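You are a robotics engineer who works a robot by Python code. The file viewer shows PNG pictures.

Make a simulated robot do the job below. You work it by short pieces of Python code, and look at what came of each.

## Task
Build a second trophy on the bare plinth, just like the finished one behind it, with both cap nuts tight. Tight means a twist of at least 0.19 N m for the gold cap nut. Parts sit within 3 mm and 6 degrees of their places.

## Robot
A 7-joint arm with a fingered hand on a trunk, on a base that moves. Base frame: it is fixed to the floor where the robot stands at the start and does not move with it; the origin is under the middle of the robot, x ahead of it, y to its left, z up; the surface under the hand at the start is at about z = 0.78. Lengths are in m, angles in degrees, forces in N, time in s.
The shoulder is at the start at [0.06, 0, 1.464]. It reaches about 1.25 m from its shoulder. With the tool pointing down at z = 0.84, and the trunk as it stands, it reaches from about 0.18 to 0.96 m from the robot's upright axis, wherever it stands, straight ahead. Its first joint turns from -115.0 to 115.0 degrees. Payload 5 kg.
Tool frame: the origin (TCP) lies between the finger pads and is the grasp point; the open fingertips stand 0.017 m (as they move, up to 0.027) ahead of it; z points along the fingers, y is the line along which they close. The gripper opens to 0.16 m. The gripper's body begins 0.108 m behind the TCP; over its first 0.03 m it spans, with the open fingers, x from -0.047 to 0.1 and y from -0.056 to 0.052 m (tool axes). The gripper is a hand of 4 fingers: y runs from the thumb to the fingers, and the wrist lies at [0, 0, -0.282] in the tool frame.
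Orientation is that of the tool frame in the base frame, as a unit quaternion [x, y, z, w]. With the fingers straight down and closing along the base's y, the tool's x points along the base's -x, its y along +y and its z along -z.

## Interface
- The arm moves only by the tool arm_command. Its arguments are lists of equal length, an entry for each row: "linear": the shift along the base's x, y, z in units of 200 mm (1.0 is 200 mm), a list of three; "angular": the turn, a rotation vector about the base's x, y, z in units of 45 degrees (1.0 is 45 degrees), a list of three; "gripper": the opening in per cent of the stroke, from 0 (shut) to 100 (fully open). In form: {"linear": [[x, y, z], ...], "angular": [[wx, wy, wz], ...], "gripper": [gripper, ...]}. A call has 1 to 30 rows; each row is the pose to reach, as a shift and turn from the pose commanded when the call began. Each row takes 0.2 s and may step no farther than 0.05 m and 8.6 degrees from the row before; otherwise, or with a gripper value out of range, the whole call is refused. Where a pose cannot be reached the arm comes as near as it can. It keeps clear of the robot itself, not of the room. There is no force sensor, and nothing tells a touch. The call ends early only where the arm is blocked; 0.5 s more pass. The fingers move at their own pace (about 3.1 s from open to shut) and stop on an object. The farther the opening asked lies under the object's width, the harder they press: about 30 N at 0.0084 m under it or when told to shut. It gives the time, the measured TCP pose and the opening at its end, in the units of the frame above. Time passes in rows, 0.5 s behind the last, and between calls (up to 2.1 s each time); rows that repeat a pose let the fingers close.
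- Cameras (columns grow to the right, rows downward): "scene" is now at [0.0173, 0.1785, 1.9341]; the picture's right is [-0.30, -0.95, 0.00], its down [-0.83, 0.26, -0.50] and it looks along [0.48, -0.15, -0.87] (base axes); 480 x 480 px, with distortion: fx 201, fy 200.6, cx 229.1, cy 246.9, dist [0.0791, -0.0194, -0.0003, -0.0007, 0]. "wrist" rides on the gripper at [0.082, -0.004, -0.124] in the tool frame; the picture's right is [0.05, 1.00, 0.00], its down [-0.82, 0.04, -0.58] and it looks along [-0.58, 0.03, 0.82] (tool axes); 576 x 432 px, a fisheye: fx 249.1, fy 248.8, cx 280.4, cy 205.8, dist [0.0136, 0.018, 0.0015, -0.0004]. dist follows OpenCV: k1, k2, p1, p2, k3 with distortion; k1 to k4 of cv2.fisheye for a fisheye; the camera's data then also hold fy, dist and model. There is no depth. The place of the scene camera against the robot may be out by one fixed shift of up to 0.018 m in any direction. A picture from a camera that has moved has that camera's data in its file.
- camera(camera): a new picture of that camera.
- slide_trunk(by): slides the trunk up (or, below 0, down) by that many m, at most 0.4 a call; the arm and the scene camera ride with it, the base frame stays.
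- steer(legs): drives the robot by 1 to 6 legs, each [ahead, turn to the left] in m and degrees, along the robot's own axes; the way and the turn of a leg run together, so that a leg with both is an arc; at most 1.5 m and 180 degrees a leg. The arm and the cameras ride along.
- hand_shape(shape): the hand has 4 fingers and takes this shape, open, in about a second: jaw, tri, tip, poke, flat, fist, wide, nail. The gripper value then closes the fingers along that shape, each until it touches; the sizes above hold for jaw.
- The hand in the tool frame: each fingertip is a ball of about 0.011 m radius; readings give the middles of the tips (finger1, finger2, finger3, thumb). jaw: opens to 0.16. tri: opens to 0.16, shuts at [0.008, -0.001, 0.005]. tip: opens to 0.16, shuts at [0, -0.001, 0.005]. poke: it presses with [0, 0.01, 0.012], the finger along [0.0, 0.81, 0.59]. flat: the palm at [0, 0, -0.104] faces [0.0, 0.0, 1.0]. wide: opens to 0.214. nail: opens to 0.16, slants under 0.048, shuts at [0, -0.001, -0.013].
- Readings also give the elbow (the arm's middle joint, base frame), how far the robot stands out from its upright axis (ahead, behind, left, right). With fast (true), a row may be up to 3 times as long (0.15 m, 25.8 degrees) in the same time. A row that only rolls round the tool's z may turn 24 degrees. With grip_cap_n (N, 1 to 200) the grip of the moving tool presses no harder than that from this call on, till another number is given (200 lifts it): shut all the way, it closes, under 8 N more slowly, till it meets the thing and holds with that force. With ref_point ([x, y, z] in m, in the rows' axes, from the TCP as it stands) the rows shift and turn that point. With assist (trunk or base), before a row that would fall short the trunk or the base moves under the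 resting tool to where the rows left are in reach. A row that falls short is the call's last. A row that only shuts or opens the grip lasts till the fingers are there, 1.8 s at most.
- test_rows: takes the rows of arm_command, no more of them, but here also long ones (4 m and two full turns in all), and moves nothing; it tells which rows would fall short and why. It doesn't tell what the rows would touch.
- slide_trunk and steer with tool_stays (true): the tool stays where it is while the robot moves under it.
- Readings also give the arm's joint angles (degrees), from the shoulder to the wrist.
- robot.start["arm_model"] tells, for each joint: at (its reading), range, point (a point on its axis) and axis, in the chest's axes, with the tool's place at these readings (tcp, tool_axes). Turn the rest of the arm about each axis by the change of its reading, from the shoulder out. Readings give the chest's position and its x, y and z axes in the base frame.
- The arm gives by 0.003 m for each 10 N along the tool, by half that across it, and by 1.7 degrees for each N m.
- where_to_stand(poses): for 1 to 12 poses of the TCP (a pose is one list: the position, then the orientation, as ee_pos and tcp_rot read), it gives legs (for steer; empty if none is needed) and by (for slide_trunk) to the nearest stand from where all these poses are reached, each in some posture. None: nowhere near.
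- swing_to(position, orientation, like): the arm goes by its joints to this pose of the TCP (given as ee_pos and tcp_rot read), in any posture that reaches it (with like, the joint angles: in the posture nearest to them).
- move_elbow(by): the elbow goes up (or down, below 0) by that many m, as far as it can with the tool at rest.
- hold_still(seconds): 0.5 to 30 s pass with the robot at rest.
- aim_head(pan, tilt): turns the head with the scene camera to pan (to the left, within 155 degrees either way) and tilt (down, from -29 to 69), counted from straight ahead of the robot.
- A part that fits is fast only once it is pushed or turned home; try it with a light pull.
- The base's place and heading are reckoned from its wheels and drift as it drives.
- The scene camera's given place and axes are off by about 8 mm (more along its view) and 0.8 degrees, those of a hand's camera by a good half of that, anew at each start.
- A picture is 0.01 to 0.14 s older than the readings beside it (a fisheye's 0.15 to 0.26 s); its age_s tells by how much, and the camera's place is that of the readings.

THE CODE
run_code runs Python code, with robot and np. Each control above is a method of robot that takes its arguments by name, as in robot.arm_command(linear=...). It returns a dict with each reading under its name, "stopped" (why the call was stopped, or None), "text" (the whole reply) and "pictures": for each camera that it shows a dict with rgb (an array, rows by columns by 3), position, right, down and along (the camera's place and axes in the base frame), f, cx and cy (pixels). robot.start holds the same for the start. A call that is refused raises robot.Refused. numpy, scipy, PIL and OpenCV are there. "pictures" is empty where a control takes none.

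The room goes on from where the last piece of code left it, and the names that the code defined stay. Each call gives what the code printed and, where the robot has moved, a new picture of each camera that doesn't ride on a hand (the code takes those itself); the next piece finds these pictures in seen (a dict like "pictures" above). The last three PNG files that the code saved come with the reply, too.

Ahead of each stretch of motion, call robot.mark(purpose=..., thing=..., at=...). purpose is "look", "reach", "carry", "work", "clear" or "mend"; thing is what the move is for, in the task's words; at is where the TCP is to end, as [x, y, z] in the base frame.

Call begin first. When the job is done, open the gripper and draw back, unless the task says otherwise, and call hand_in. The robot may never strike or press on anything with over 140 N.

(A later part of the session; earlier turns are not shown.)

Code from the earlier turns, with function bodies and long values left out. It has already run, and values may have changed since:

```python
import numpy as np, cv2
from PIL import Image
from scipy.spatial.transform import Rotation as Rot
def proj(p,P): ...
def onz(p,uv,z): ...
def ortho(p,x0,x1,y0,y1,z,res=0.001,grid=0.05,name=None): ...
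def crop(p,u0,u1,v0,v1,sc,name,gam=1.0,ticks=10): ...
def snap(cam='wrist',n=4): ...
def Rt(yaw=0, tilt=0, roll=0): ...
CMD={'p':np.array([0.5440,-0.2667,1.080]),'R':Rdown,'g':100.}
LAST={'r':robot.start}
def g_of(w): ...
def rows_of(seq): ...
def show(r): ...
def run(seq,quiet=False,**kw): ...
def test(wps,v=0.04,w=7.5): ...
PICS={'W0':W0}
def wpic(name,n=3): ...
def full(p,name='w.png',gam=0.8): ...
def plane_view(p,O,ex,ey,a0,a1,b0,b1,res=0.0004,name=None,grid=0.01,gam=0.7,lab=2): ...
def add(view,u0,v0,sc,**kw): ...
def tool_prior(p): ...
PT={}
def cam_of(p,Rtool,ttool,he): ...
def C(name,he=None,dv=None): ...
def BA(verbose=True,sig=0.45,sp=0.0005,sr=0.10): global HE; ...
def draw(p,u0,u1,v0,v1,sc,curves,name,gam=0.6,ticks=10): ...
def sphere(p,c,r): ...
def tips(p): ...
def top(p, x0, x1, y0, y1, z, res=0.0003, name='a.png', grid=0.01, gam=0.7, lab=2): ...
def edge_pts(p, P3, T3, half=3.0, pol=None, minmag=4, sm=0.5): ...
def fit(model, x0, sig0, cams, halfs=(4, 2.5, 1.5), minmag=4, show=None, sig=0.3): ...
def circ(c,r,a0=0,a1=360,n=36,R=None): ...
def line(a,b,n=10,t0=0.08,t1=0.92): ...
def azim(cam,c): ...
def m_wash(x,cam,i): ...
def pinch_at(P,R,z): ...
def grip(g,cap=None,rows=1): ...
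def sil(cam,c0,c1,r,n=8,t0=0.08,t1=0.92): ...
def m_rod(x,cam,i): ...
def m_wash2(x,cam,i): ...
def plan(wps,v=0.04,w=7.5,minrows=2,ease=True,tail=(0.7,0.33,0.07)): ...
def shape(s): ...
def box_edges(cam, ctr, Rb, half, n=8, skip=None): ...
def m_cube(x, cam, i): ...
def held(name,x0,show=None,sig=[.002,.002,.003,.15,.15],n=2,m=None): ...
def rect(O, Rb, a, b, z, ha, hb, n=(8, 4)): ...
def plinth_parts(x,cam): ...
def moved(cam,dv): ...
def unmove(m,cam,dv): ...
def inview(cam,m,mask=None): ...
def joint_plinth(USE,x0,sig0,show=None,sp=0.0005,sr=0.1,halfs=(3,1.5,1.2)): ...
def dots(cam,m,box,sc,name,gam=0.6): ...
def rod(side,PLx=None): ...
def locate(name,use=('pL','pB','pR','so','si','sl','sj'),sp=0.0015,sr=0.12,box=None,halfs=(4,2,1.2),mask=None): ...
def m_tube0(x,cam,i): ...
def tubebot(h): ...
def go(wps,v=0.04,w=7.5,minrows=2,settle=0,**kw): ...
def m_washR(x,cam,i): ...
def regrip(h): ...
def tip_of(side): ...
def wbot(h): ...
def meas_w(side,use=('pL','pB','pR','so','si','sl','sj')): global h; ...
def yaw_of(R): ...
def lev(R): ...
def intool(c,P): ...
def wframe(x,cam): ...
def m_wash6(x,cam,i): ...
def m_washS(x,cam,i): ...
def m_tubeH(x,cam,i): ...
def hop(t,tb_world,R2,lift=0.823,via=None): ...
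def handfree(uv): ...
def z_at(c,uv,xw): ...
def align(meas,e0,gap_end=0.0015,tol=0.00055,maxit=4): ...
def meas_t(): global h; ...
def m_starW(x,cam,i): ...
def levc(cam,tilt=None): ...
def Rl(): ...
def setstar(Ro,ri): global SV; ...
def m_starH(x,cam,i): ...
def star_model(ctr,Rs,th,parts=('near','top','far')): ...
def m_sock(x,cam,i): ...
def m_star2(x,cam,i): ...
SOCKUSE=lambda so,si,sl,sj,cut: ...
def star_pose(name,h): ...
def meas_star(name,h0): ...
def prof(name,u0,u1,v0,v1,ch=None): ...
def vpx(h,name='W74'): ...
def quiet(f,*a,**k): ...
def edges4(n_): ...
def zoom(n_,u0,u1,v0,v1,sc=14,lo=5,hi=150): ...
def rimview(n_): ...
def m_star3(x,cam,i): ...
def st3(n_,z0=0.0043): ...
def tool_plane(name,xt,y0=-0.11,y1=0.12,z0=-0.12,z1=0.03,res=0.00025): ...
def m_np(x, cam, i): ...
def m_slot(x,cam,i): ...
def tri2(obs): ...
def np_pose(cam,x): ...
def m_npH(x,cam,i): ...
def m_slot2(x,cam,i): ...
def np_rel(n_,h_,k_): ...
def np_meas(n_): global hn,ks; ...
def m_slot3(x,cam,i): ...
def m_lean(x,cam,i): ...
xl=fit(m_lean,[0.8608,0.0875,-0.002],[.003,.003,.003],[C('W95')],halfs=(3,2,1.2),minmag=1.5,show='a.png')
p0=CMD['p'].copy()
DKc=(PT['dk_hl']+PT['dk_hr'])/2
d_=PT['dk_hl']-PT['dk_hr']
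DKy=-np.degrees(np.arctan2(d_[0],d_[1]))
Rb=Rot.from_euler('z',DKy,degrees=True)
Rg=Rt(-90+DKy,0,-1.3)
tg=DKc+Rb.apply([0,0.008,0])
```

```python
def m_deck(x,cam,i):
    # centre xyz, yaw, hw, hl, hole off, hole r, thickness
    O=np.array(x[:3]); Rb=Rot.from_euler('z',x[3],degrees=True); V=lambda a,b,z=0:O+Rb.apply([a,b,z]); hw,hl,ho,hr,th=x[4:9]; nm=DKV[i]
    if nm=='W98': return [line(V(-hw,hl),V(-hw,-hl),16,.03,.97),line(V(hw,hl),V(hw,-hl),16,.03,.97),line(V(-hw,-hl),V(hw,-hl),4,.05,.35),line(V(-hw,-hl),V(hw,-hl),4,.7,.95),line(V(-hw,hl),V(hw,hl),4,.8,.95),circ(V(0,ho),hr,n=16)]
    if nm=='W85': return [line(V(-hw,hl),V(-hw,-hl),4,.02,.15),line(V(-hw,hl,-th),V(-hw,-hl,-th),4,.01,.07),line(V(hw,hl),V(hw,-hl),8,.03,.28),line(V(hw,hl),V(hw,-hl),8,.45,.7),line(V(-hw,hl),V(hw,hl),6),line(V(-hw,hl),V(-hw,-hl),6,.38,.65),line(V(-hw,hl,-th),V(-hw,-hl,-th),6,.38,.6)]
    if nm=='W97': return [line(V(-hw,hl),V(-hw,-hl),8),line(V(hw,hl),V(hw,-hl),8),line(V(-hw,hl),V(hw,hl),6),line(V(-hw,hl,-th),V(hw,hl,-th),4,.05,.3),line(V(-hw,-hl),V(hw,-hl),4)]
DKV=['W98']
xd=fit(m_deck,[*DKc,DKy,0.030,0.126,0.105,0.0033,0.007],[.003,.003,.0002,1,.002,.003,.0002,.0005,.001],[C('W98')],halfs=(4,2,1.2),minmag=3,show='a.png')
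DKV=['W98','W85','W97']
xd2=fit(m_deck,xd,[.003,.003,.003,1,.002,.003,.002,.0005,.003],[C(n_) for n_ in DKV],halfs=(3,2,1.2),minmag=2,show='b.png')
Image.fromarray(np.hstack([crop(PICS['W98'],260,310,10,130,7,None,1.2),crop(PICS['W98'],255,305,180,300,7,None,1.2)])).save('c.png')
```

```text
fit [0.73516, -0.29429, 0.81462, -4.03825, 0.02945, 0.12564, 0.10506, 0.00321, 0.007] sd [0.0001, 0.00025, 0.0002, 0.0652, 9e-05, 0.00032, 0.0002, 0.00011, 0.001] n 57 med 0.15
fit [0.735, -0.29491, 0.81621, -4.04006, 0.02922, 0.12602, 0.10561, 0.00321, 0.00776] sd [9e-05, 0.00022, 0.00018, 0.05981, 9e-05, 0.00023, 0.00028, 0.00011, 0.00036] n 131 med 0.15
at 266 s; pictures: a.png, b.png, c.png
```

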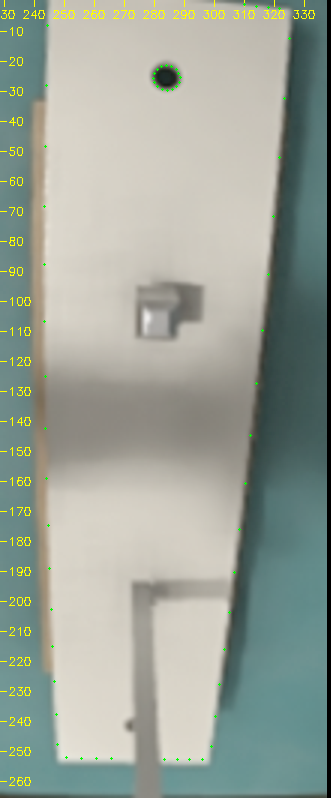

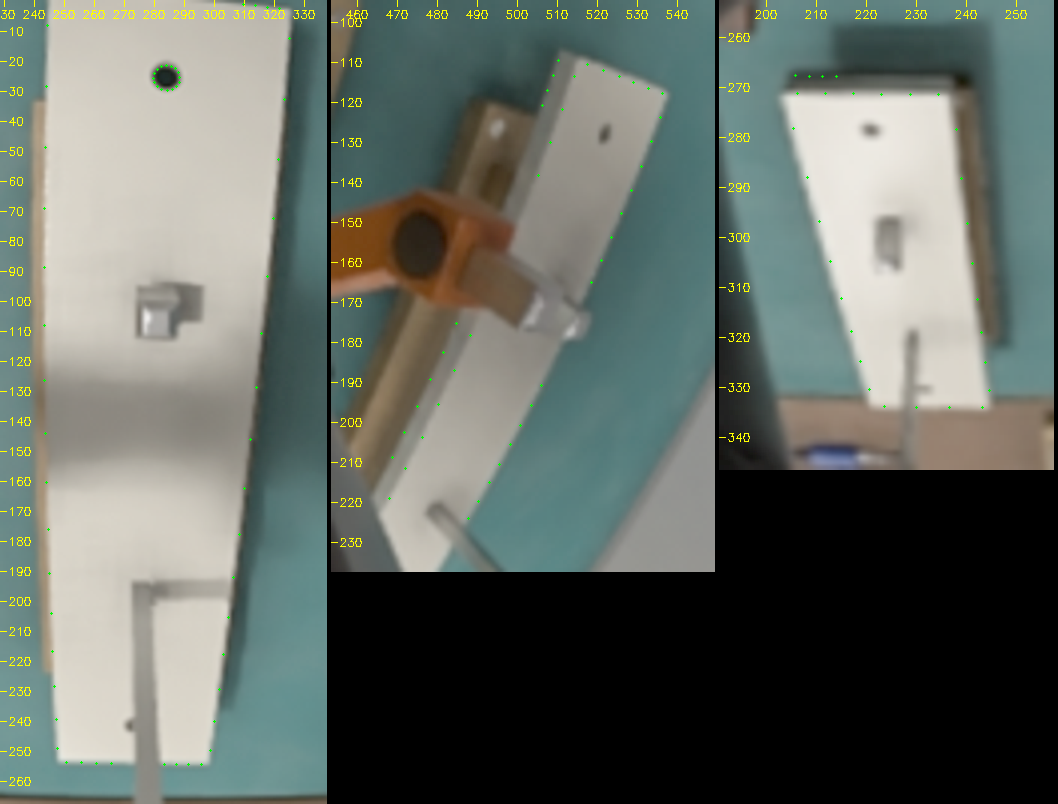

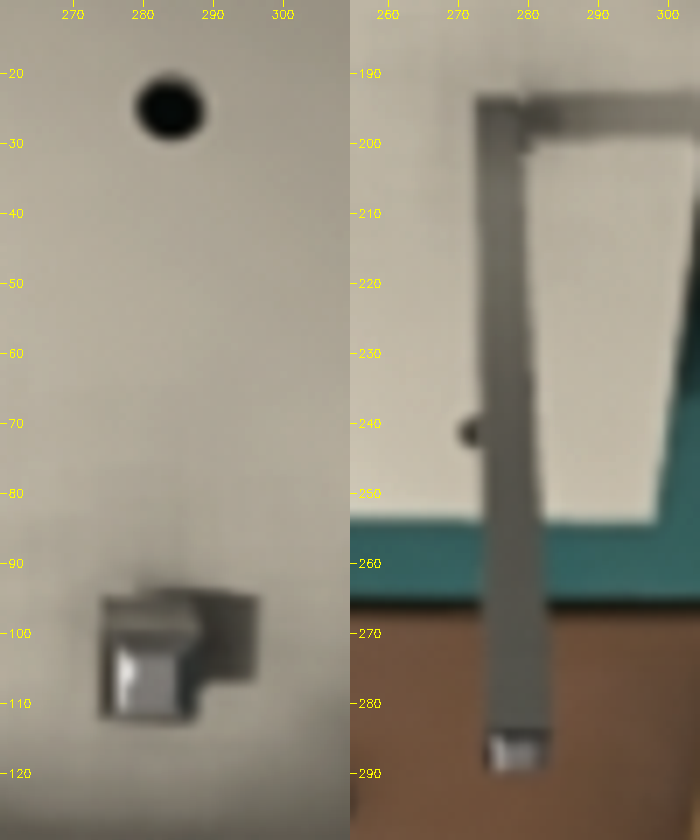

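```python
rt_=tri2([('W98',(278.5,286.5)),('W85',(521,272)),('W0',(228.3,233))])
st_=tri2([('W98',(280.7,107)),('W97',(225,305.5)),('W0',(283.7,205.5))])
DKc=np.array([0.7351,-0.2946,0.8115]); DKy=-4.04
Rb=Rot.from_euler('z',DKy,degrees=True); Rg=Rt(-90+DKy,0,-1.3)
print(Rb.inv().apply(rt_-DKc),Rb.inv().apply(st_-DKc))
tg=DKc+Rb.apply([0,0.008,0])-Rg.apply([0,-0.001,0.0052]); print(tg)
robot.mark(purpose='reach',thing='deck',at=tg.tolist())
go([(tg+[0,0,0.02],Rg,47),(tg,Rg,45)],v=[0.03,0.012],settle=1)
wpic('W99',3); full(PICS['W99'])
DKV=['W98']
print(LAST['r']['fingertips'])
```

```text
[ 0.7316 -0.3402  0.9198] [-0.34 -0.88  0.01  0.8  -0.69  1.39]
[ 0.7379 -0.2504  0.8327] [-0.43 -0.04 -0.44 -1.23 -0.89  1.8 ]
[-0.0003 -0.0457  0.1083] [-0.0003  0.0443  0.0212]
[ 0.7365 -0.2867  0.8167]
t 267.6 pos [0.7358, -0.2889, 0.8174] err mm [-0.7 -2.2  0.7] rot err [-0.12 -0.16 -0.1 ] open 0.0719 stopped None q [20.9, 81.0, -3.6, 74.8, 10.2, 23.2, -26.7]
[[0.0298, 0.0464, 0.0054], [-0.0002, 0.0465, 0.0064], [-0.03, 0.0468, 0.0066], [0.0004, -0.0482, 0.004]]
at 268 s; pictures: scene, w.png
```

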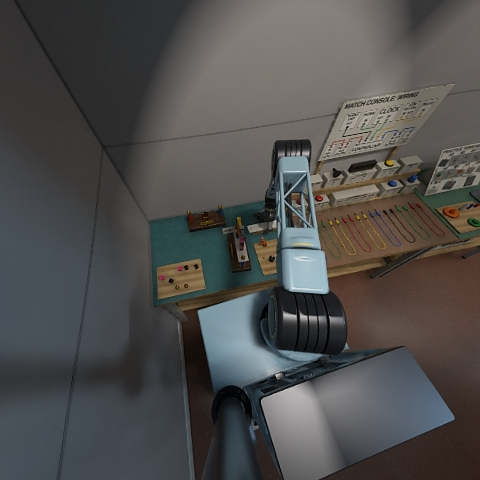

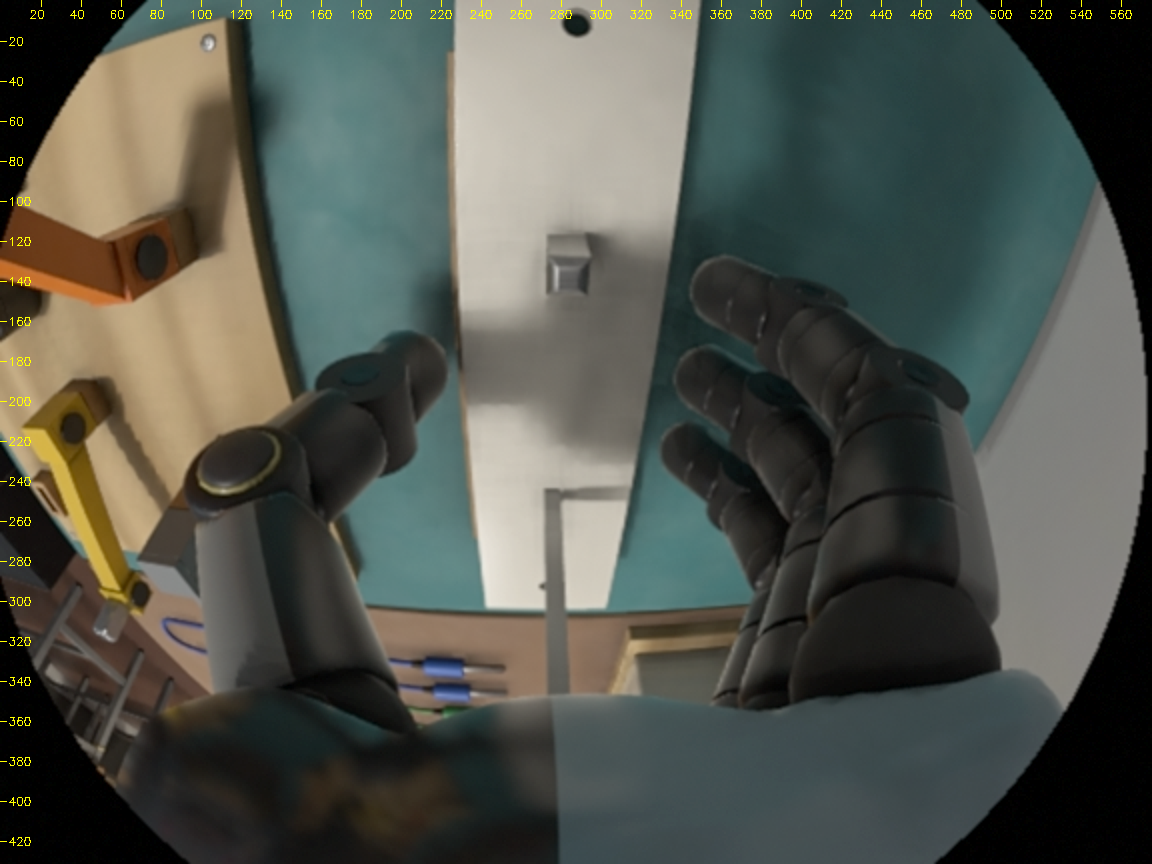

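```python
def m_deck2(x,cam,i):
    O=np.array(x[:3]); Rb=Rot.from_euler('z',x[3],degrees=True); V=lambda a,b,z=0:O+Rb.apply([a,b,z]); hw,hl,ho,hr=x[4:8]
    if i==1: O=O+[x[8],x[9],0]
    return [line(V(-hw,hl),V(-hw,-hl),16,.08,.97),line(V(hw,hl),V(hw,-hl),16,.08,.97),line(V(-hw,-hl),V(hw,-hl),4,.05,.35),line(V(-hw,-hl),V(hw,-hl),4,.72,.95),circ(V(0,ho),hr,n=16)]
xd3=fit(m_deck2,[*xd[:8],0,0],[.003,.003,.003,1,.002,.003,.002,.0005,.001,.001],[C('W98'),C('W99')],halfs=(4,2,1.2),minmag=3,show='a.png')
c=C('W99'); print(c['ttool'],c['Rtool'].inv().apply(xd3[:3]+[xd3[8],xd3[9],0]-c['ttool']))
```

```text
fit [0.735, -0.29425, 0.81804, -4.0338, 0.02893, 0.12504, 0.1048, 0.00314, -0.00063, 0.00012] sd [0.00013, 0.00147, 0.00076, 0.03938, 0.00016, 0.00168, 0.00148, 8e-05, 0.0001, 0.0002] n 111 med 0.15
[ 0.7358 -0.2882  0.8173] [-0.006  -0.001  -0.0008]
at 268 s; pictures: a.png
```

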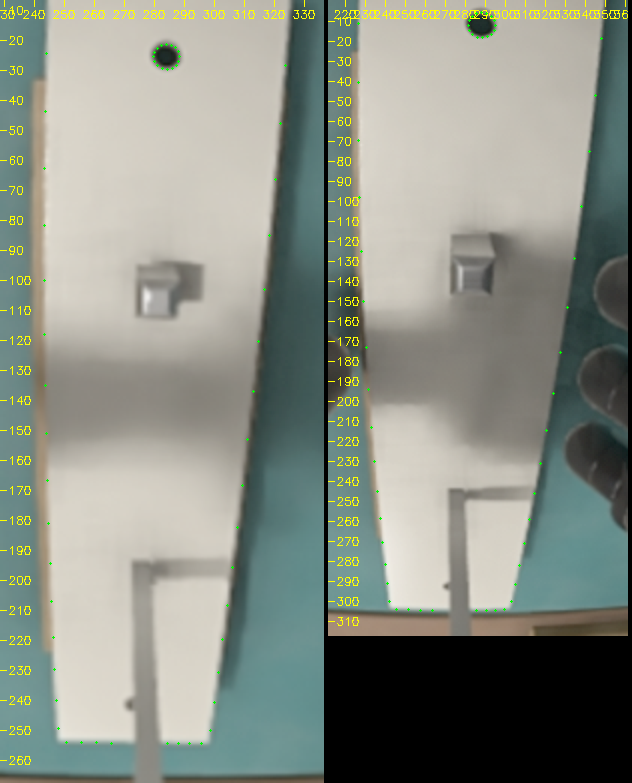

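```python
p0=CMD['p']+Rb.apply([-0.0005,0.005,0])
go([(p0,None,41)],v=0.004)
grip(0,22,rows=2)
wpic('W100',3)
robot.mark(purpose='carry',thing='deck',at=[0.913,0.097,0.93])
go([(p0+[0,0,0.008],None),(p0+[0,0,0.04],None)],v=[0.005,0.018],settle=1)
wpic('W101',4); full(PICS['W101']); print(LAST['r']['fingertips'])
```

```text
t 268.6 pos [0.7353, -0.2823, 0.817] err mm [-1.1 -0.6  0.3] rot err [-0.12 -0.16 -0.1 ] open 0.0663 stopped None q [20.5, 80.8, -3.6, 75.3, 10.3, 22.9, -26.4]
t 270.1 pos [0.737, -0.2819, 0.8171] err mm [ 0.6 -0.2  0.4] rot err [-0.12 -0.16 -0.1 ] open 0.0531 stopped None q [20.5, 80.8, -3.6, 75.3, 10.3, 22.9, -26.4]
[[0.0301, 0.0365, 0.0063], [0.0006, 0.0374, 0.0059], [-0.0298, 0.0369, 0.0058], [0.0, -0.0396, 0.0047]]
t 271.7 pos [0.736, -0.284, 0.8578] err mm [-0.4 -2.3  1.1] rot err [-0.12 -0.16 -0.1 ] open 0.0528 stopped None q [20.5, 76.4, -3.6, 79.1, 10.0, 23.5, -26.3]
[[0.0301, 0.0365, 0.0063], [0.0006, 0.0374, 0.0059], [-0.0298, 0.0369, 0.0058], [0.0, -0.0396, 0.0047]]
at 272 s; pictures: scene, w.png
```

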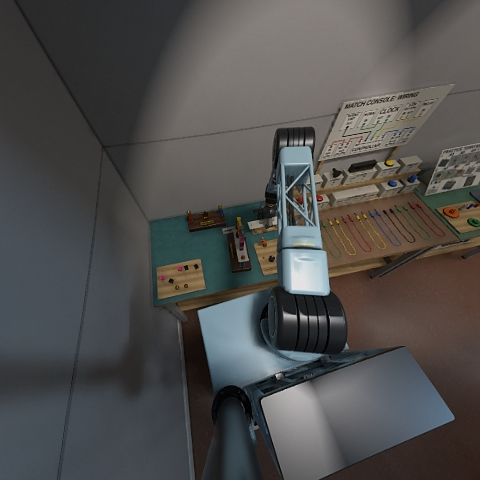

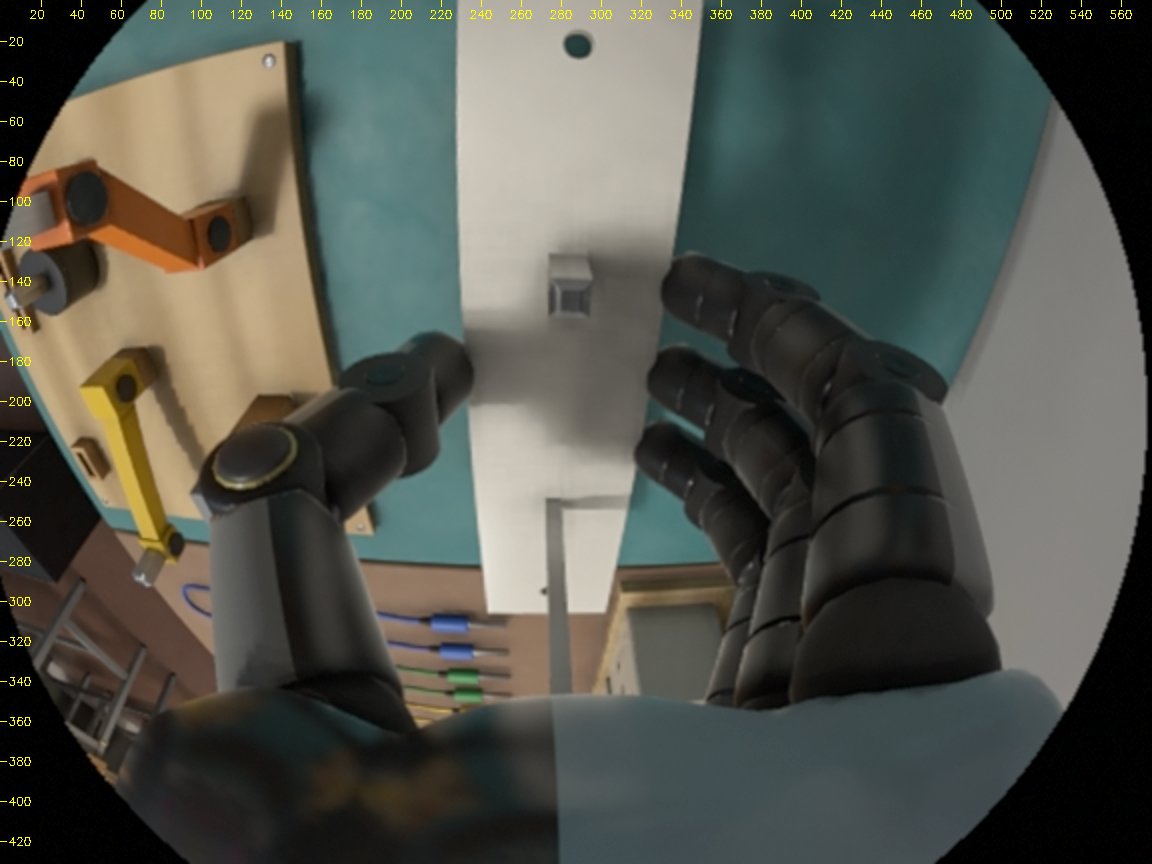

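```python
DHW,DHL,DHO,DHR,DTH=0.02915,0.1253,0.105,0.0032,0.008
def dk_pose(cam,x): return cam['ttool']+cam['Rtool'].apply(x[:3]),cam['Rtool']*Rot.from_rotvec(x[3:6])
def m_dkH(x,cam,i):
    O,R_=dk_pose(cam,x); V=lambda a,b,c=0:O+R_.apply([a,b,c]); hl,hw=DHL,DHW
    m=[line(V(hl,-hw),V(-hl,-hw),14,.08,.39),line(V(hl,-hw),V(-hl,-hw),10,.55,.97),line(V(hl,hw),V(-hl,hw),12,.08,.29),line(V(hl,hw),V(-hl,hw),8,.68,.97),
       line(V(-hl,-hw),V(-hl,hw),4,.05,.35),line(V(-hl,-hw),V(-hl,hw),4,.75,.95),circ(V(DHO,0),DHR,n=16,R=R_)]
    rx=-0.045; q=0.003
    m+=[line(V(rx+q,s*q),V(rx+q,s*q,-0.10),8,.1,.75) for s in (1,-1)]+[line(V(rx+q,-q),V(rx+q,q),2,.3,.6)]
    return m
hk0=np.array([-0.012,-0.001,0.0005,np.radians(1.3),0,0])
for n_ in ('W100','W101'):
    hk=fit(m_dkH,hk0,[.003,.003,.002,.03,.03,.02],[C(n_)],halfs=(4,2,1.2),minmag=2.5,show='a.png'); O,R_=dk_pose(C(n_),hk); print(O,R_.as_matrix().round(4))
TLp,TRp=tip_of('L'),tip_of('R'); print(TLp,TRp)
d_=TLp-TRp; PY=-np.degrees(np.arctan2(d_[0],d_[1])); print(PY,np.linalg.norm(d_))
Rd=Rt(-90+PY,0,0)*Rot.from_rotvec(hk[3:6]).inv()
hole_t=hk[:3]+Rot.from_rotvec(hk[3:6]).apply([DHO,0,DTH])
tp=TLp+[0,0,0.012]-Rd.apply(hole_t); print(tp)
go([([0.745,-0.28,0.92],None),([0.84,-0.22,0.985],None),([0.893,-0.05,0.99],Rd),(tp+[-0.002,-0.005,0.025],Rd),(tp,Rd)],v=[0.03,0.04,0.04,0.035,0.015],settle=2)
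wpic('W102',4); full(PICS['W102'])
hk=fit(m_dkH,hk,[.003,.003,.001,.03,.03,.02],[C('W102')],halfs=(4,2,1.2),minmag=2.5,show='a.png'); O,R_=dk_pose(C('W102'),hk); print(O,R_.as_matrix().round(4))
```

```text
fit [-0.01133, -0.00026, 0.00021, 0.0277, -0.00509, 0.00047] sd [0.00012, 5e-05, 0.00016, 0.00206, 0.00179, 0.00074] n 86 med 0.13
[ 0.7353 -0.2939  0.8167] [[ 0.0719  0.9974 -0.0034]
 [ 0.9974 -0.0719 -0.0044]
 [-0.0046 -0.0031 -1.    ]]
fit [-0.01144, -0.00034, 0.00042, 0.03097, 0.00167, -0.00036] sd [0.00012, 5e-05, 0.00016, 0.00207, 0.00184, 0.00074] n 86 med 0.11
[ 0.7351 -0.2947  0.8568] [[ 0.0711  0.9975 -0.0063]
 [ 0.9975 -0.0711  0.0022]
 [ 0.0018 -0.0064 -1.    ]]
[0.9197 0.1905 0.9376] [ 0.9042 -0.0209  0.9376]
-4.200875301508842 0.21193720377879594
[0.9132 0.0972 0.958 ]
t 275.8 pos [0.9126, 0.0956, 0.9595] err mm [-0.6 -1.6  1.5] rot err [0.16 0.14 0.09] open 0.0526 stopped None q [-10.8, 76.7, -8.7, 59.0, 11.8, 43.3, 4.5]
fit [-0.01151, -0.00035, 0.00039, 0.0318, 0.00437, -9e-05] sd [0.00012, 5e-05, 0.00016, 0.00206, 0.00173, 0.00074] n 80 med 0.09
[0.9115 0.0847 0.9583] [[ 0.0718  0.9974 -0.0024]
 [ 0.9974 -0.0717  0.0048]
 [ 0.0046 -0.0028 -1.    ]]
at 276 s; pictures: scene, w.png, a.png
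```

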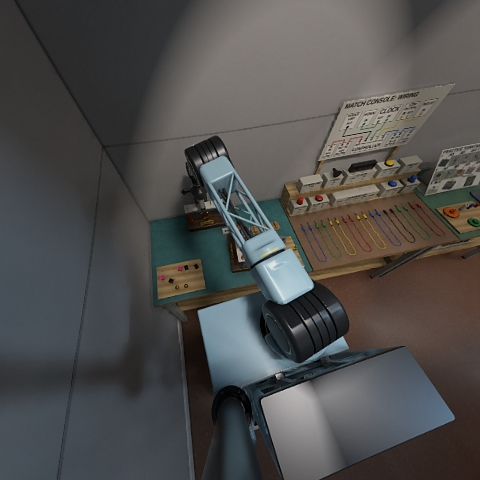

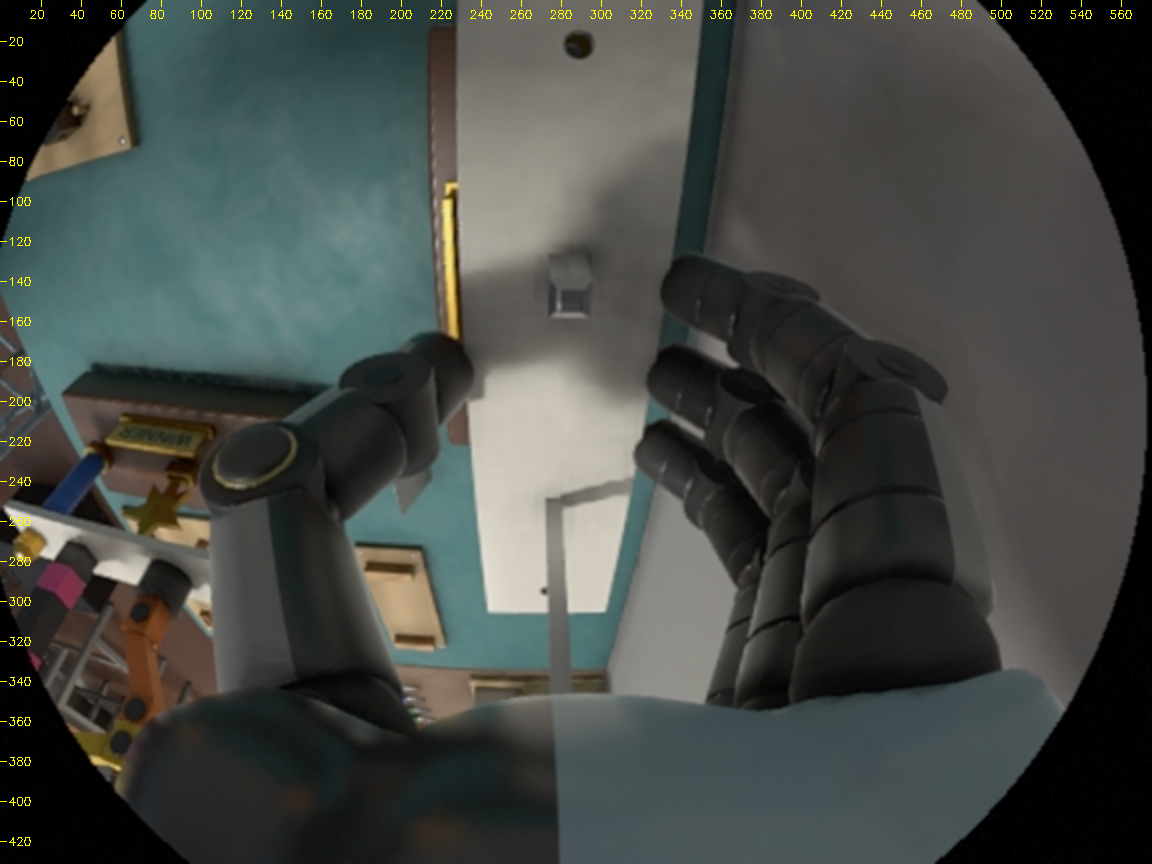

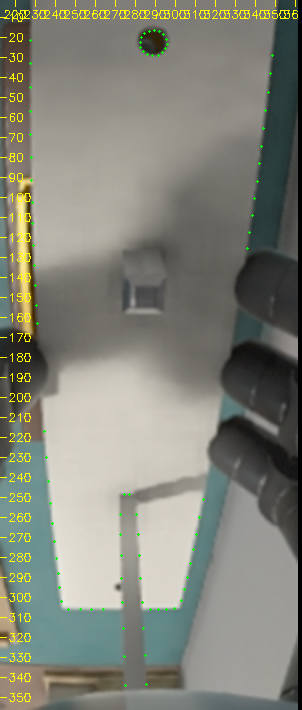

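```python
def m_pf(x,cam,i):
    Rb=Rot.from_euler('z',x[2],degrees=True); O=np.array([x[0],x[1],0.8215]); V=lambda a,b:O+Rb.apply([a,b,0]); hl=x[3]
    return [line(V(0,hl),V(0,-hl),30,.02,.62),line(V(0,hl),V(0,-hl),4,.92,.99),line(V(0,hl),V(0.012,hl),4,.15,.8),line(V(0,-hl),V(0.012,-hl),3,.15,.7)]
def dk_meas(n_,new=True):
    global hk,pf
    if new: wpic(n_,5)
    cam=C(n_)
    hk=fit(m_dkH,hk,[.002,.002,.0007,.02,.02,.02],[cam],halfs=(3,2,1.2),minmag=2.5); O,R_=dk_pose(cam,hk)
    pf=fit(m_pf,pf,[.003,.003,1,.001],[cam],halfs=(4,2,1.2),minmag=2.5,show='a.png')
    ex=R_.apply([1,0,0]); dy=-np.degrees(np.arctan2(ex[0],ex[1])); Rb=Rot.from_euler('z',pf[2],degrees=True)
    hL=O+R_.apply([DHO,0,DTH]); hR=O+R_.apply([-DHO,0,DTH]); F=np.array([pf[0],pf[1],0])
    print('deck yaw %.2f plinth %.2f'%(dy,pf[2]),'holeL',np.round(Rb.inv().apply(hL-F)*1000,2),'holeR',np.round(Rb.inv().apply(hR-F)*1000,2),'roll',np.degrees(R_.apply([0,1,0])[2]).round(2))
    u,v=proj(cam,(O+R_.apply([DHO,0,0]))[None])[0].round().astype(int)
    im=zoom(n_,u-14,u+15,v-14,v+15,24,3,130); 
    for zz,col in ((0,(255,255,0)),(DTH,(0,255,255))):
        for q in proj(cam,circ(O+R_.apply([DHO,0,zz]),DHR,n=24,R=R_)[0]): cv2.circle(im,tuple(np.round((q-[u-14,v-14]+.5)*24).astype(int).tolist()),2,col,-1)
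    for q in proj(cam,circ([hL[0],hL[1],0.9365],0.0025,n=24)[0]): cv2.circle(im,tuple(np.round((q-[u-14,v-14]+.5)*24).astype(int).tolist()),2,(0,255,0),-1)
    Image.fromarray(im).save('b.png'); return hL,hR
pf=np.array([0.9125-0.0613,0.0852+0.0045,-4.2,0.131])
hL,hR=dk_meas('W102')
# the same edge against the rods in an earlier view
def m_pf0(x,cam,i):
    Rb=Rot.from_euler('z',x[2],degrees=True); O=np.array([x[0],x[1],0.8215]); V=lambda a,b:O+Rb.apply([a,b,0]); hl=x[3]
    return [line(V(0,hl),V(0,-hl),30,.1,.98),line(V(0,-hl),V(0.03,-hl),3,.15,.7)]
for n_ in ('W94','W97'):
    print(n_); fit(m_pf0,pf,[.003,.003,1,.0001],[C(n_)],halfs=(4,2,1.2),minmag=2.5)
```

```text
fit [-0.01151, -0.00035, 0.00039, 0.03156, 0.00439, -0.00019] sd [0.00012, 5e-05, 0.00016, 0.00203, 0.00174, 0.00073] n 81 med 0.10
fit [0.85213, 0.08727, -2.02444, 0.13068] sd [0.00018, 0.00043, 0.14649, 0.00041] n 32 med 0.30
deck yaw -4.11 plinth -2.02 holeL [ 63.2  104.51 950.74] holeR [  55.56 -105.35  949.77] roll -0.14
W94
fit [0.84787, 0.08777, -3.25068, 0.13068] sd [0.00014, 0.00051, 0.10457, 0.0001] n 28 med 0.11
W97
fit [0.84909, 0.08892, -3.21277, 0.13068] sd [0.0002, 0.00051, 0.15792, 0.0001] n 27 med 0.42
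at 276 s; pictures: a.png, b.png
```

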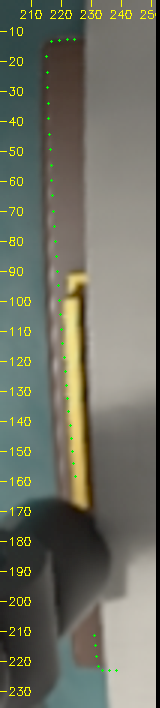

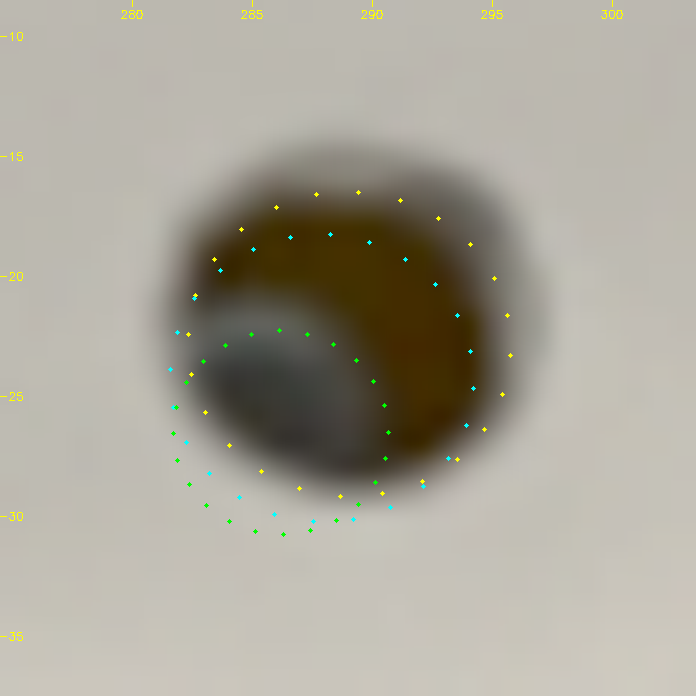

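```python
def front_edge(n_,rows,u0f,z=0.8215,dbg=False):
    cam=C(n_); im=cam['rgb'].astype(float); pts=[]
    for v in rows:
        u0=int(round(u0f(v))); seg=im[v,u0-6:u0+7]; c=seg[:,1]+seg[:,2]-2*seg[:,0]   # teal high, brown low
        hi,lo=c[:2].mean(),c[-4:].mean()
        if hi-lo<25: continue
        t=(c-lo)/(hi-lo); k=np.where((t[:-1]>=.5)&(t[1:]<.5))[0]
        if len(k)==0: continue
        k=k[0]; pts.append((u0-6+k+(t[k]-.5)/(t[k]-t[k+1]),v))
    pts=np.array(pts); P=onz(cam,pts,z); A=np.c_[P[:,1]-0.09,np.ones(len(P))]; w=np.ones(len(P))
    for it in range(5):
        s=np.linalg.lstsq(A*w[:,None],P[:,0]*w,rcond=None)[0]; r=P[:,0]-A@s; w=1/np.sqrt(1+(r/0.0003)**2)
    if dbg: print(np.round(r[::8]*1000,2))
    print(n_,'edge yaw %.2f x@0.09 %.4f n %d rms %.2f'%(-np.degrees(np.arctan(s[0])),s[1],len(P),np.median(abs(r))*1000)); return -np.degrees(np.arctan(s[0])),s[1]
def edge_u(n_,x0=0.849,yaw=-4.2):
    ys=np.linspace(0.25,-0.06,60); uv=proj(C(n_),np.c_[x0+(ys-0.09)*np.tan(np.radians(-yaw)),ys,0*ys+0.8215]); return lambda v:np.interp(v,uv[:,1],uv[:,0])
front_edge('W102',list(range(18,166))+list(range(208,219)),edge_u('W102'),dbg=True)
front_edge('W94',range(5,212),edge_u('W94'),dbg=True); front_edge('W97',range(5,205),edge_u('W97'),dbg=True); front_edge('W84',range(5,168),edge_u('W84'),dbg=True)
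Image.fromarray(np.hstack([crop(PICS['W102'],205,245,5,230,4,None,0.7),crop(PICS['W84'],195,300,5,230,4,None,0.7)])).save('a.png')
Image.fromarray(crop(PICS['W84'],250,310,0,280,3,None,0.7)).save('b.png')
```

```text
[ 0.96  0.57  0.11 -0.37 -0.53 -0.89 -1.06 -1.45 -1.82 -1.91 -1.64  1.74  1.65  1.83  0.64  0.43  0.75  0.05 -0.39 -6.71]
W102 edge yaw -2.23 x@0.09 0.8494 n 159 rms 0.90
[ 0.45 -0.03  0.17 -0.23  0.01  0.21 -0.2  -0.02  0.06 -0.33 -0.22 -0.06 -0.41 -0.26  0.28  0.47 -0.28 -0.08  0.06  0.11  0.3   0.23 -0.06  0.78 -0.25 -0.34]
W94 edge yaw -4.37 x@0.09 0.8445 n 207 rms 0.17
[ 0.02  0.22  0.06  0.23 -0.14  0.17 -0.18  0.05  0.01 -0.16  0.06 -0.17 -0.13 -0.2  -0.03 -0.11 -0.16 -0.31 -0.07  0.04 -0.05  0.2   0.02  0.03  0.09]
W97 edge yaw -4.44 x@0.09 0.8453 n 200 rms 0.16
[ 0.38  0.48  0.18 -0.16 -0.24 -0.09 -0.37 -0.45 -0.84  0.36  4.55  0.34  4.72 -0.11 -0.21 -0.67  0.4  -0.3   0.32  0.46 -2.2 ]
W84 edge yaw -3.29 x@0.09 0.8465 n 163 rms 0.42
at 276 s; pictures: a.png, b.png
```

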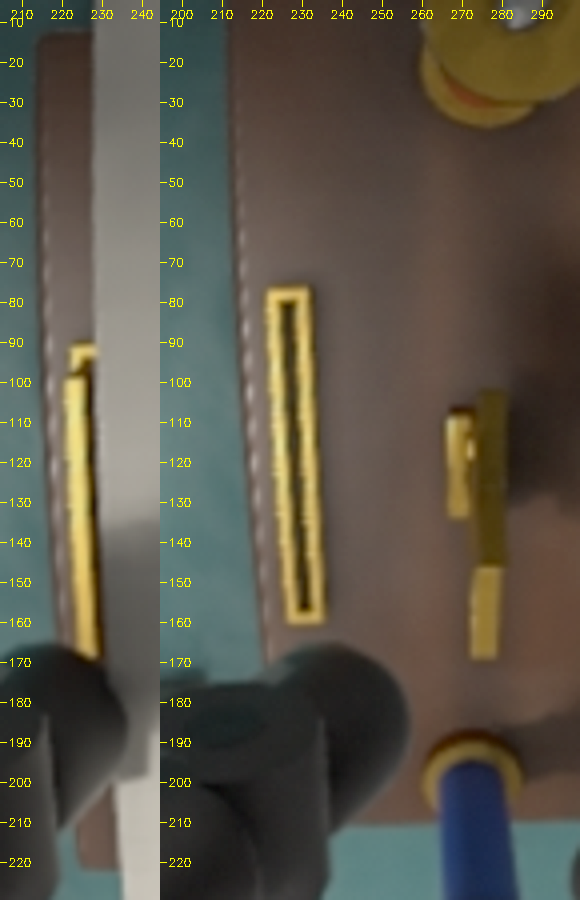

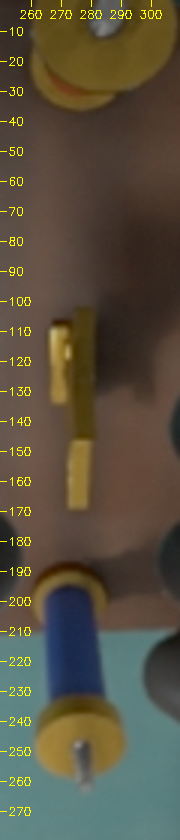

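```python
def front_edge(n_,rows,x0=0.8465,z=0.8215,dbg=False):
    cam=C(n_); im=cam['rgb'].astype(float); pts=[]; u0f=edge_u(n_,x0)
    for v in rows:
        u0=int(round(u0f(v))); c=im[v,u0-4:u0+4,1]; g=-np.diff(c); k=np.argmax(g)
        if k==0 or k==len(g)-1 or g[k]<5: continue
        pts.append((u0-4+k+.5+0.5*(g[k-1]-g[k+1])/(g[k-1]-2*g[k]+g[k+1]),v))
    pts=np.array(pts); P=onz(cam,pts,z); A=np.c_[P[:,1]-0.09,np.ones(len(P))]; w=np.ones(len(P))
    for it in range(5):
        s=np.linalg.lstsq(A*w[:,None],P[:,0]*w,rcond=None)[0]; r=P[:,0]-A@s; w=1/np.sqrt(1+(r/0.0003)**2)
    if dbg: print(np.round(r[::8]*1000,2))
    print(n_,'edge yaw %.2f x@0.09 %.4f n %d rms %.2f'%(-np.degrees(np.arctan(s[0])),s[1],len(P),np.median(abs(r))*1000)); return -np.degrees(np.arctan(s[0])),s[1]
R102=list(range(18,166))+list(range(210,219))
front_edge('W102',R102,dbg=True); front_edge('W84',range(18,166),dbg=True); front_edge('W102',range(18,166))
def m_2w(x,cam,i):
    return [circ([x[0],x[1],x[4]],x[5],190,345,n=18),circ([x[2],x[3],x[4]],x[5],165,375,n=18)]
x2=fit(m_2w,[0.9197,0.1905,0.9042,-0.0209,0.921,0.0150],[.003]*4+[.0003,.002],[C('W84')],halfs=(5,3,1.5),minmag=2,show='a.png')
print('rods yaw',-np.degrees(np.arctan2(x2[0]-x2[2],x2[1]-x2[3])),np.hypot(x2[0]-x2[2],x2[1]-x2[3]))
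```

```text
[ 0.51  0.27 -0.06 -0.11  0.02 -0.15 -0.12 -0.2  -0.31 -0.49 -0.36 -0.25 -0.12 -0.23 -0.1   0.2  -0.17  2.5   0.34]
W102 edge yaw -4.31 x@0.09 0.8454 n 145 rms 0.18
[ 0.31  0.25 -0.04  0.01 -0.21 -0.23 -0.1  -0.35  0.22 -0.11  4.15 -0.22 -0.31 -0.06  0.26  0.28  0.28]
W84 edge yaw -4.02 x@0.09 0.8448 n 134 rms 0.17
W102 edge yaw -4.40 x@0.09 0.8453 n 136 rms 0.17
fit [0.91752, 0.1887, 0.90272, -0.02322, 0.92102, 0.0156] sd [0.00017, 0.00026, 0.00018, 0.00048, 0.0003, 0.00018] n 34 med 0.08
rods yaw -3.9964925813739973 0.21243752922184697
at 276 s; pictures: a.png
```

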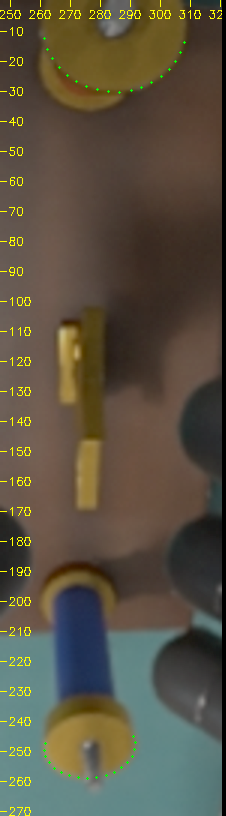

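```python
def about(P,dR,dP=(0,0,0),n_=None):
    t=C(n_)['ttool']; return CMD['p']+np.array(dP)+dR.apply(t-P)-(t-P), dR*CMD['R']
O,R_=dk_pose(C('W102'),hk)
dR=Rot.from_euler('z',-0.23,degrees=True)*Rot.from_rotvec(R_.apply([0,1,0])*np.radians(-0.6))
print((dR*R_).apply([1,0,0]))
pn,Rn=about(hL,dR,(0,0,-0.0105),'W102')
go([(pn,Rn)],v=0.004,w=1,settle=1)
def dk_meas(n_):
    global hk
    wpic(n_,5); cam=C(n_)
    hk=fit(m_dkH,hk,[.002,.002,.0007,.02,.02,.02],[cam],halfs=(3,2,1.2),minmag=2.5); O,R_=dk_pose(cam,hk)
    ey,ex0=front_edge(n_,R102)
    ex=R_.apply([1,0,0]); dy=-np.degrees(np.arctan2(ex[0],ex[1])); Rb=Rot.from_euler('z',ey,degrees=True)
    hL=O+R_.apply([DHO,0,DTH]); hR=O+R_.apply([-DHO,0,DTH]); F=np.array([ex0,0.09,0])
    print('deck yaw %.2f plinth %.2f'%(dy,ey),'holeL',np.round(Rb.inv().apply(hL-F)*1000,2),'holeR',np.round(Rb.inv().apply(hR-F)*1000,2),'roll',np.degrees(R_.apply([0,1,0])[2]).round(2))
    u,v=proj(cam,(O+R_.apply([DHO,0,0]))[None])[0].round().astype(int)
    im=zoom(n_,u-14,u+15,v-14,v+15,24,3,130); hc_=O+R_.apply([DHO+0.0004,0,0])
    for zz,col in ((0,(255,255,0)),(DTH,(0,255,255))):
        for q in proj(cam,circ(hc_+R_.apply([0,0,zz]),0.0035,n=24,R=R_)[0]): cv2.circle(im,tuple(np.round((q-[u-14,v-14]+.5)*24).astype(int).tolist()),2,col,-1)
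    hb_=hc_+R_.apply([0,0,DTH])
    for q in proj(cam,circ([hb_[0],hb_[1],0.9365],0.0027,n=24)[0]): cv2.circle(im,tuple(np.round((q-[u-14,v-14]+.5)*24).astype(int).tolist()),2,(0,255,0),-1)
    Image.fromarray(np.hstack([im,cv2.resize(zoom(n_,258,290,278,310,22,3,255),(696,696))])).save('b.png'); return hL,hR
hL,hR=dk_meas('W103')
```

```text
[ 0.0756  0.9971 -0.0059]
t 277.2 pos [0.9142, 0.0958, 0.9483] err mm [ 1.4 -1.5 -0.2] rot err [ 0.03 -0.28 -0.18] open 0.0526 stopped None q [-11.2, 77.9, -9.2, 58.1, 11.7, 42.9, 5.5]
fit [-0.01151, -0.00033, 0.00045, 0.03179, 0.00423, 2e-05] sd [0.00012, 5e-05, 0.00016, 0.00214, 0.00173, 0.00075] n 82 med 0.12
W103 edge yaw -4.28 x@0.09 0.8455 n 145 rms 0.13
deck yaw -4.58 plinth -4.28 holeL [ 67.27 104.83 939.41] holeR [  66.19 -105.17  940.7 ] roll 0.18
at 277 s; pictures: scene, b.png
```

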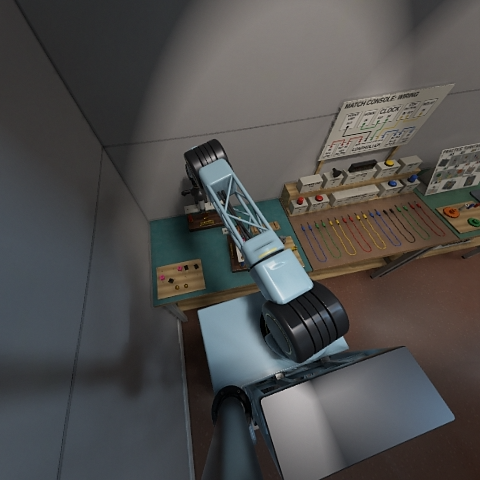

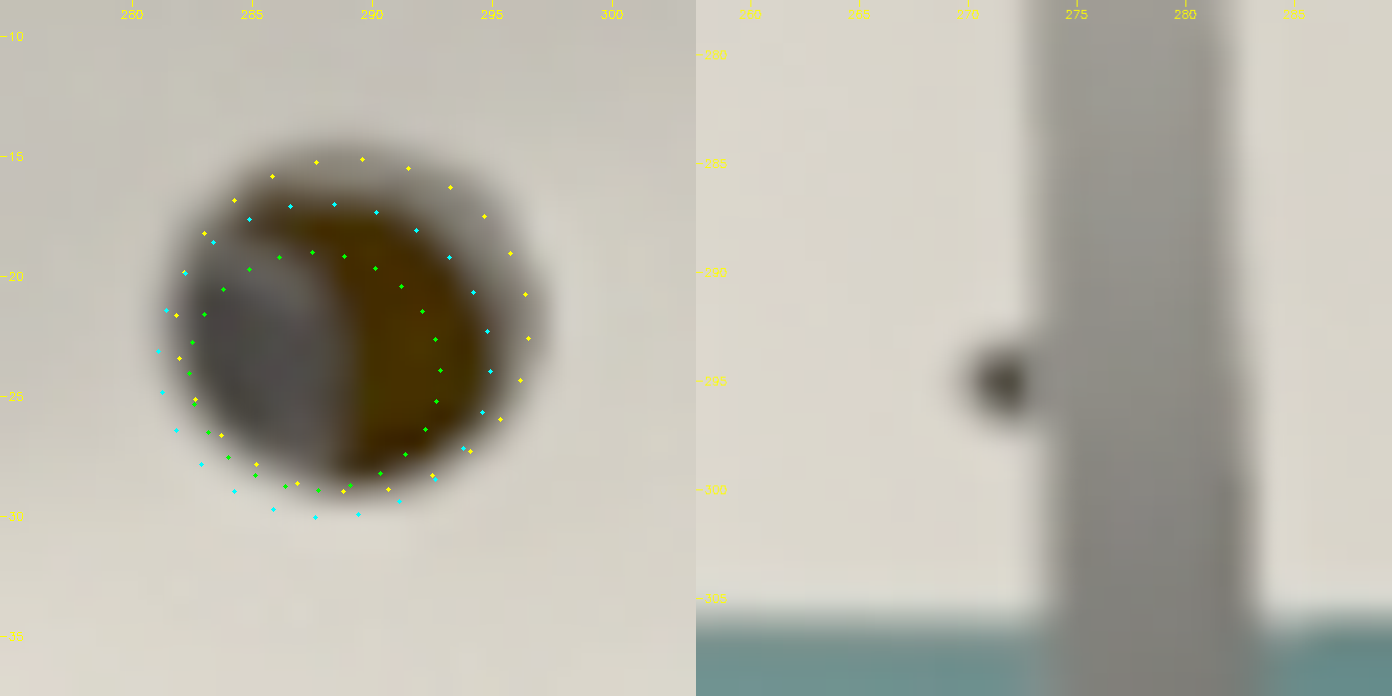

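```python
go([(CMD['p']+[-0.0010,0.0001,-0.0003],Rot.from_euler('z',0.22,degrees=True)*CMD['R'])],v=0.003,w=1,settle=1)
hL,hR=dk_meas('W104')
```

```text
t 277.9 pos [0.9109, 0.0958, 0.9486] err mm [-0.9 -1.6  0.4] rot err [ 0.11 -0.04  0.09] open 0.0526 stopped None q [-11.2, 77.7, -9.1, 58.5, 11.6, 42.7, 5.0]
fit [-0.01153, -0.00033, 0.00044, 0.03207, 0.0044, 8e-05] sd [0.00012, 5e-05, 0.00016, 0.00213, 0.00174, 0.00075] n 81 med 0.11
W104 edge yaw -4.09 x@0.09 0.8443 n 156 rms 0.13
deck yaw -4.13 plinth -4.09 holeL [ 66.35 104.38 939.7 ] holeR [  66.21 -105.62  941.08] roll 0.03
at 278 s; pictures: scene, b.png
```

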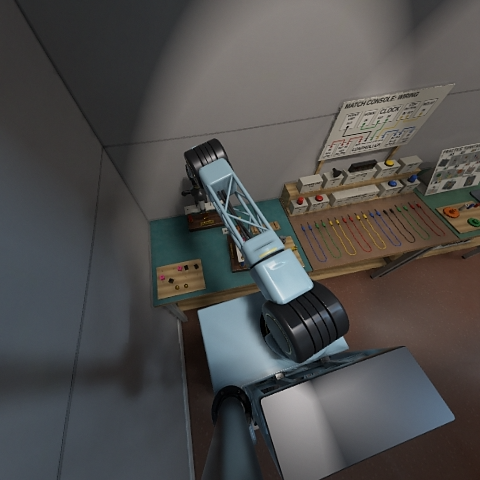

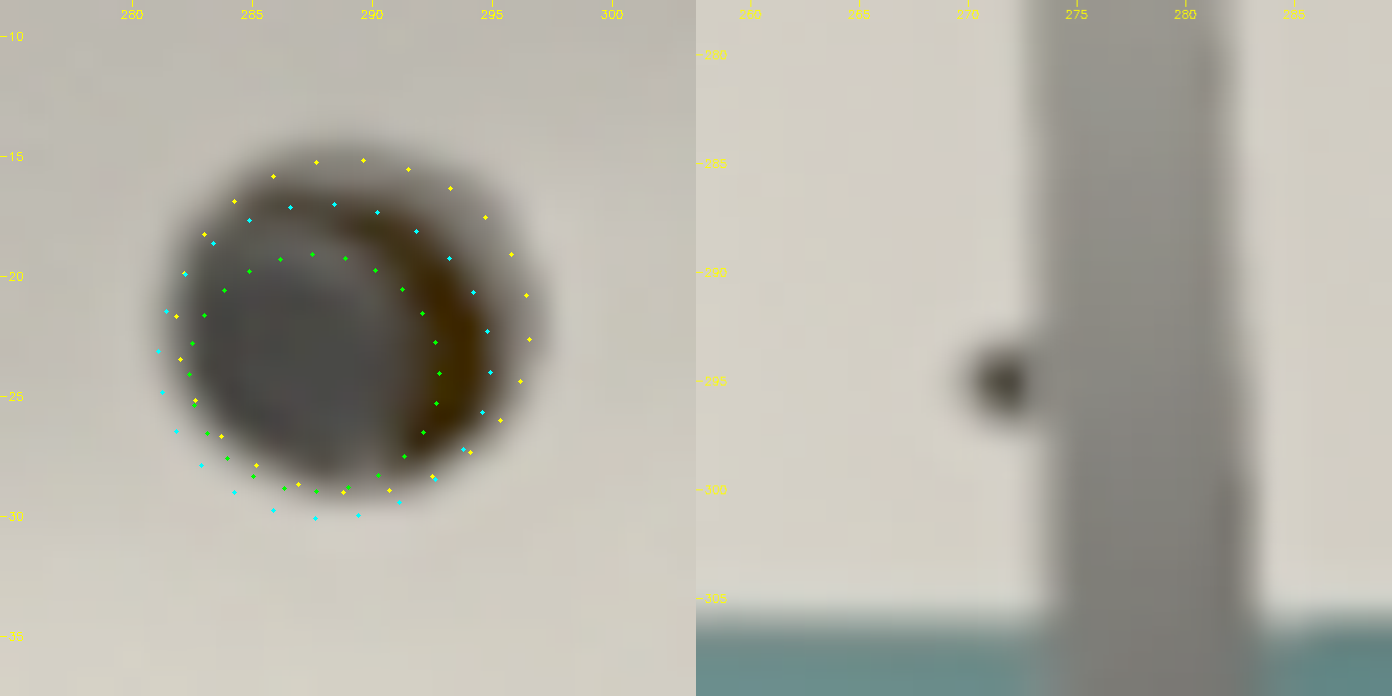

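```python
go([(CMD['p']+[-0.0003,-0.0002,-0.008],None)],v=0.0025,settle=1)
hL,hR=dk_meas('W105')
```

```text
t 279.4 pos [0.9119, 0.095, 0.9405] err mm [ 0.4 -2.2  0.3] rot err [ 0.11 -0.04  0.09] open 0.0526 stopped None q [-11.1, 78.4, -9.0, 58.0, 11.6, 42.5, 5.1]
fit [-0.01151, -0.00035, 0.00042, 0.03277, 0.00286, 0.00024] sd [0.00013, 5e-05, 0.00016, 0.00211, 0.00173, 0.00075] n 79 med 0.11
W105 edge yaw -4.33 x@0.09 0.8444 n 156 rms 0.12
deck yaw -4.15 plinth -4.33 holeL [ 65.4 104.7 931.4] holeR [  66.08 -105.29  932.97] roll -0.02
at 279 s; pictures: scene, b.png
```

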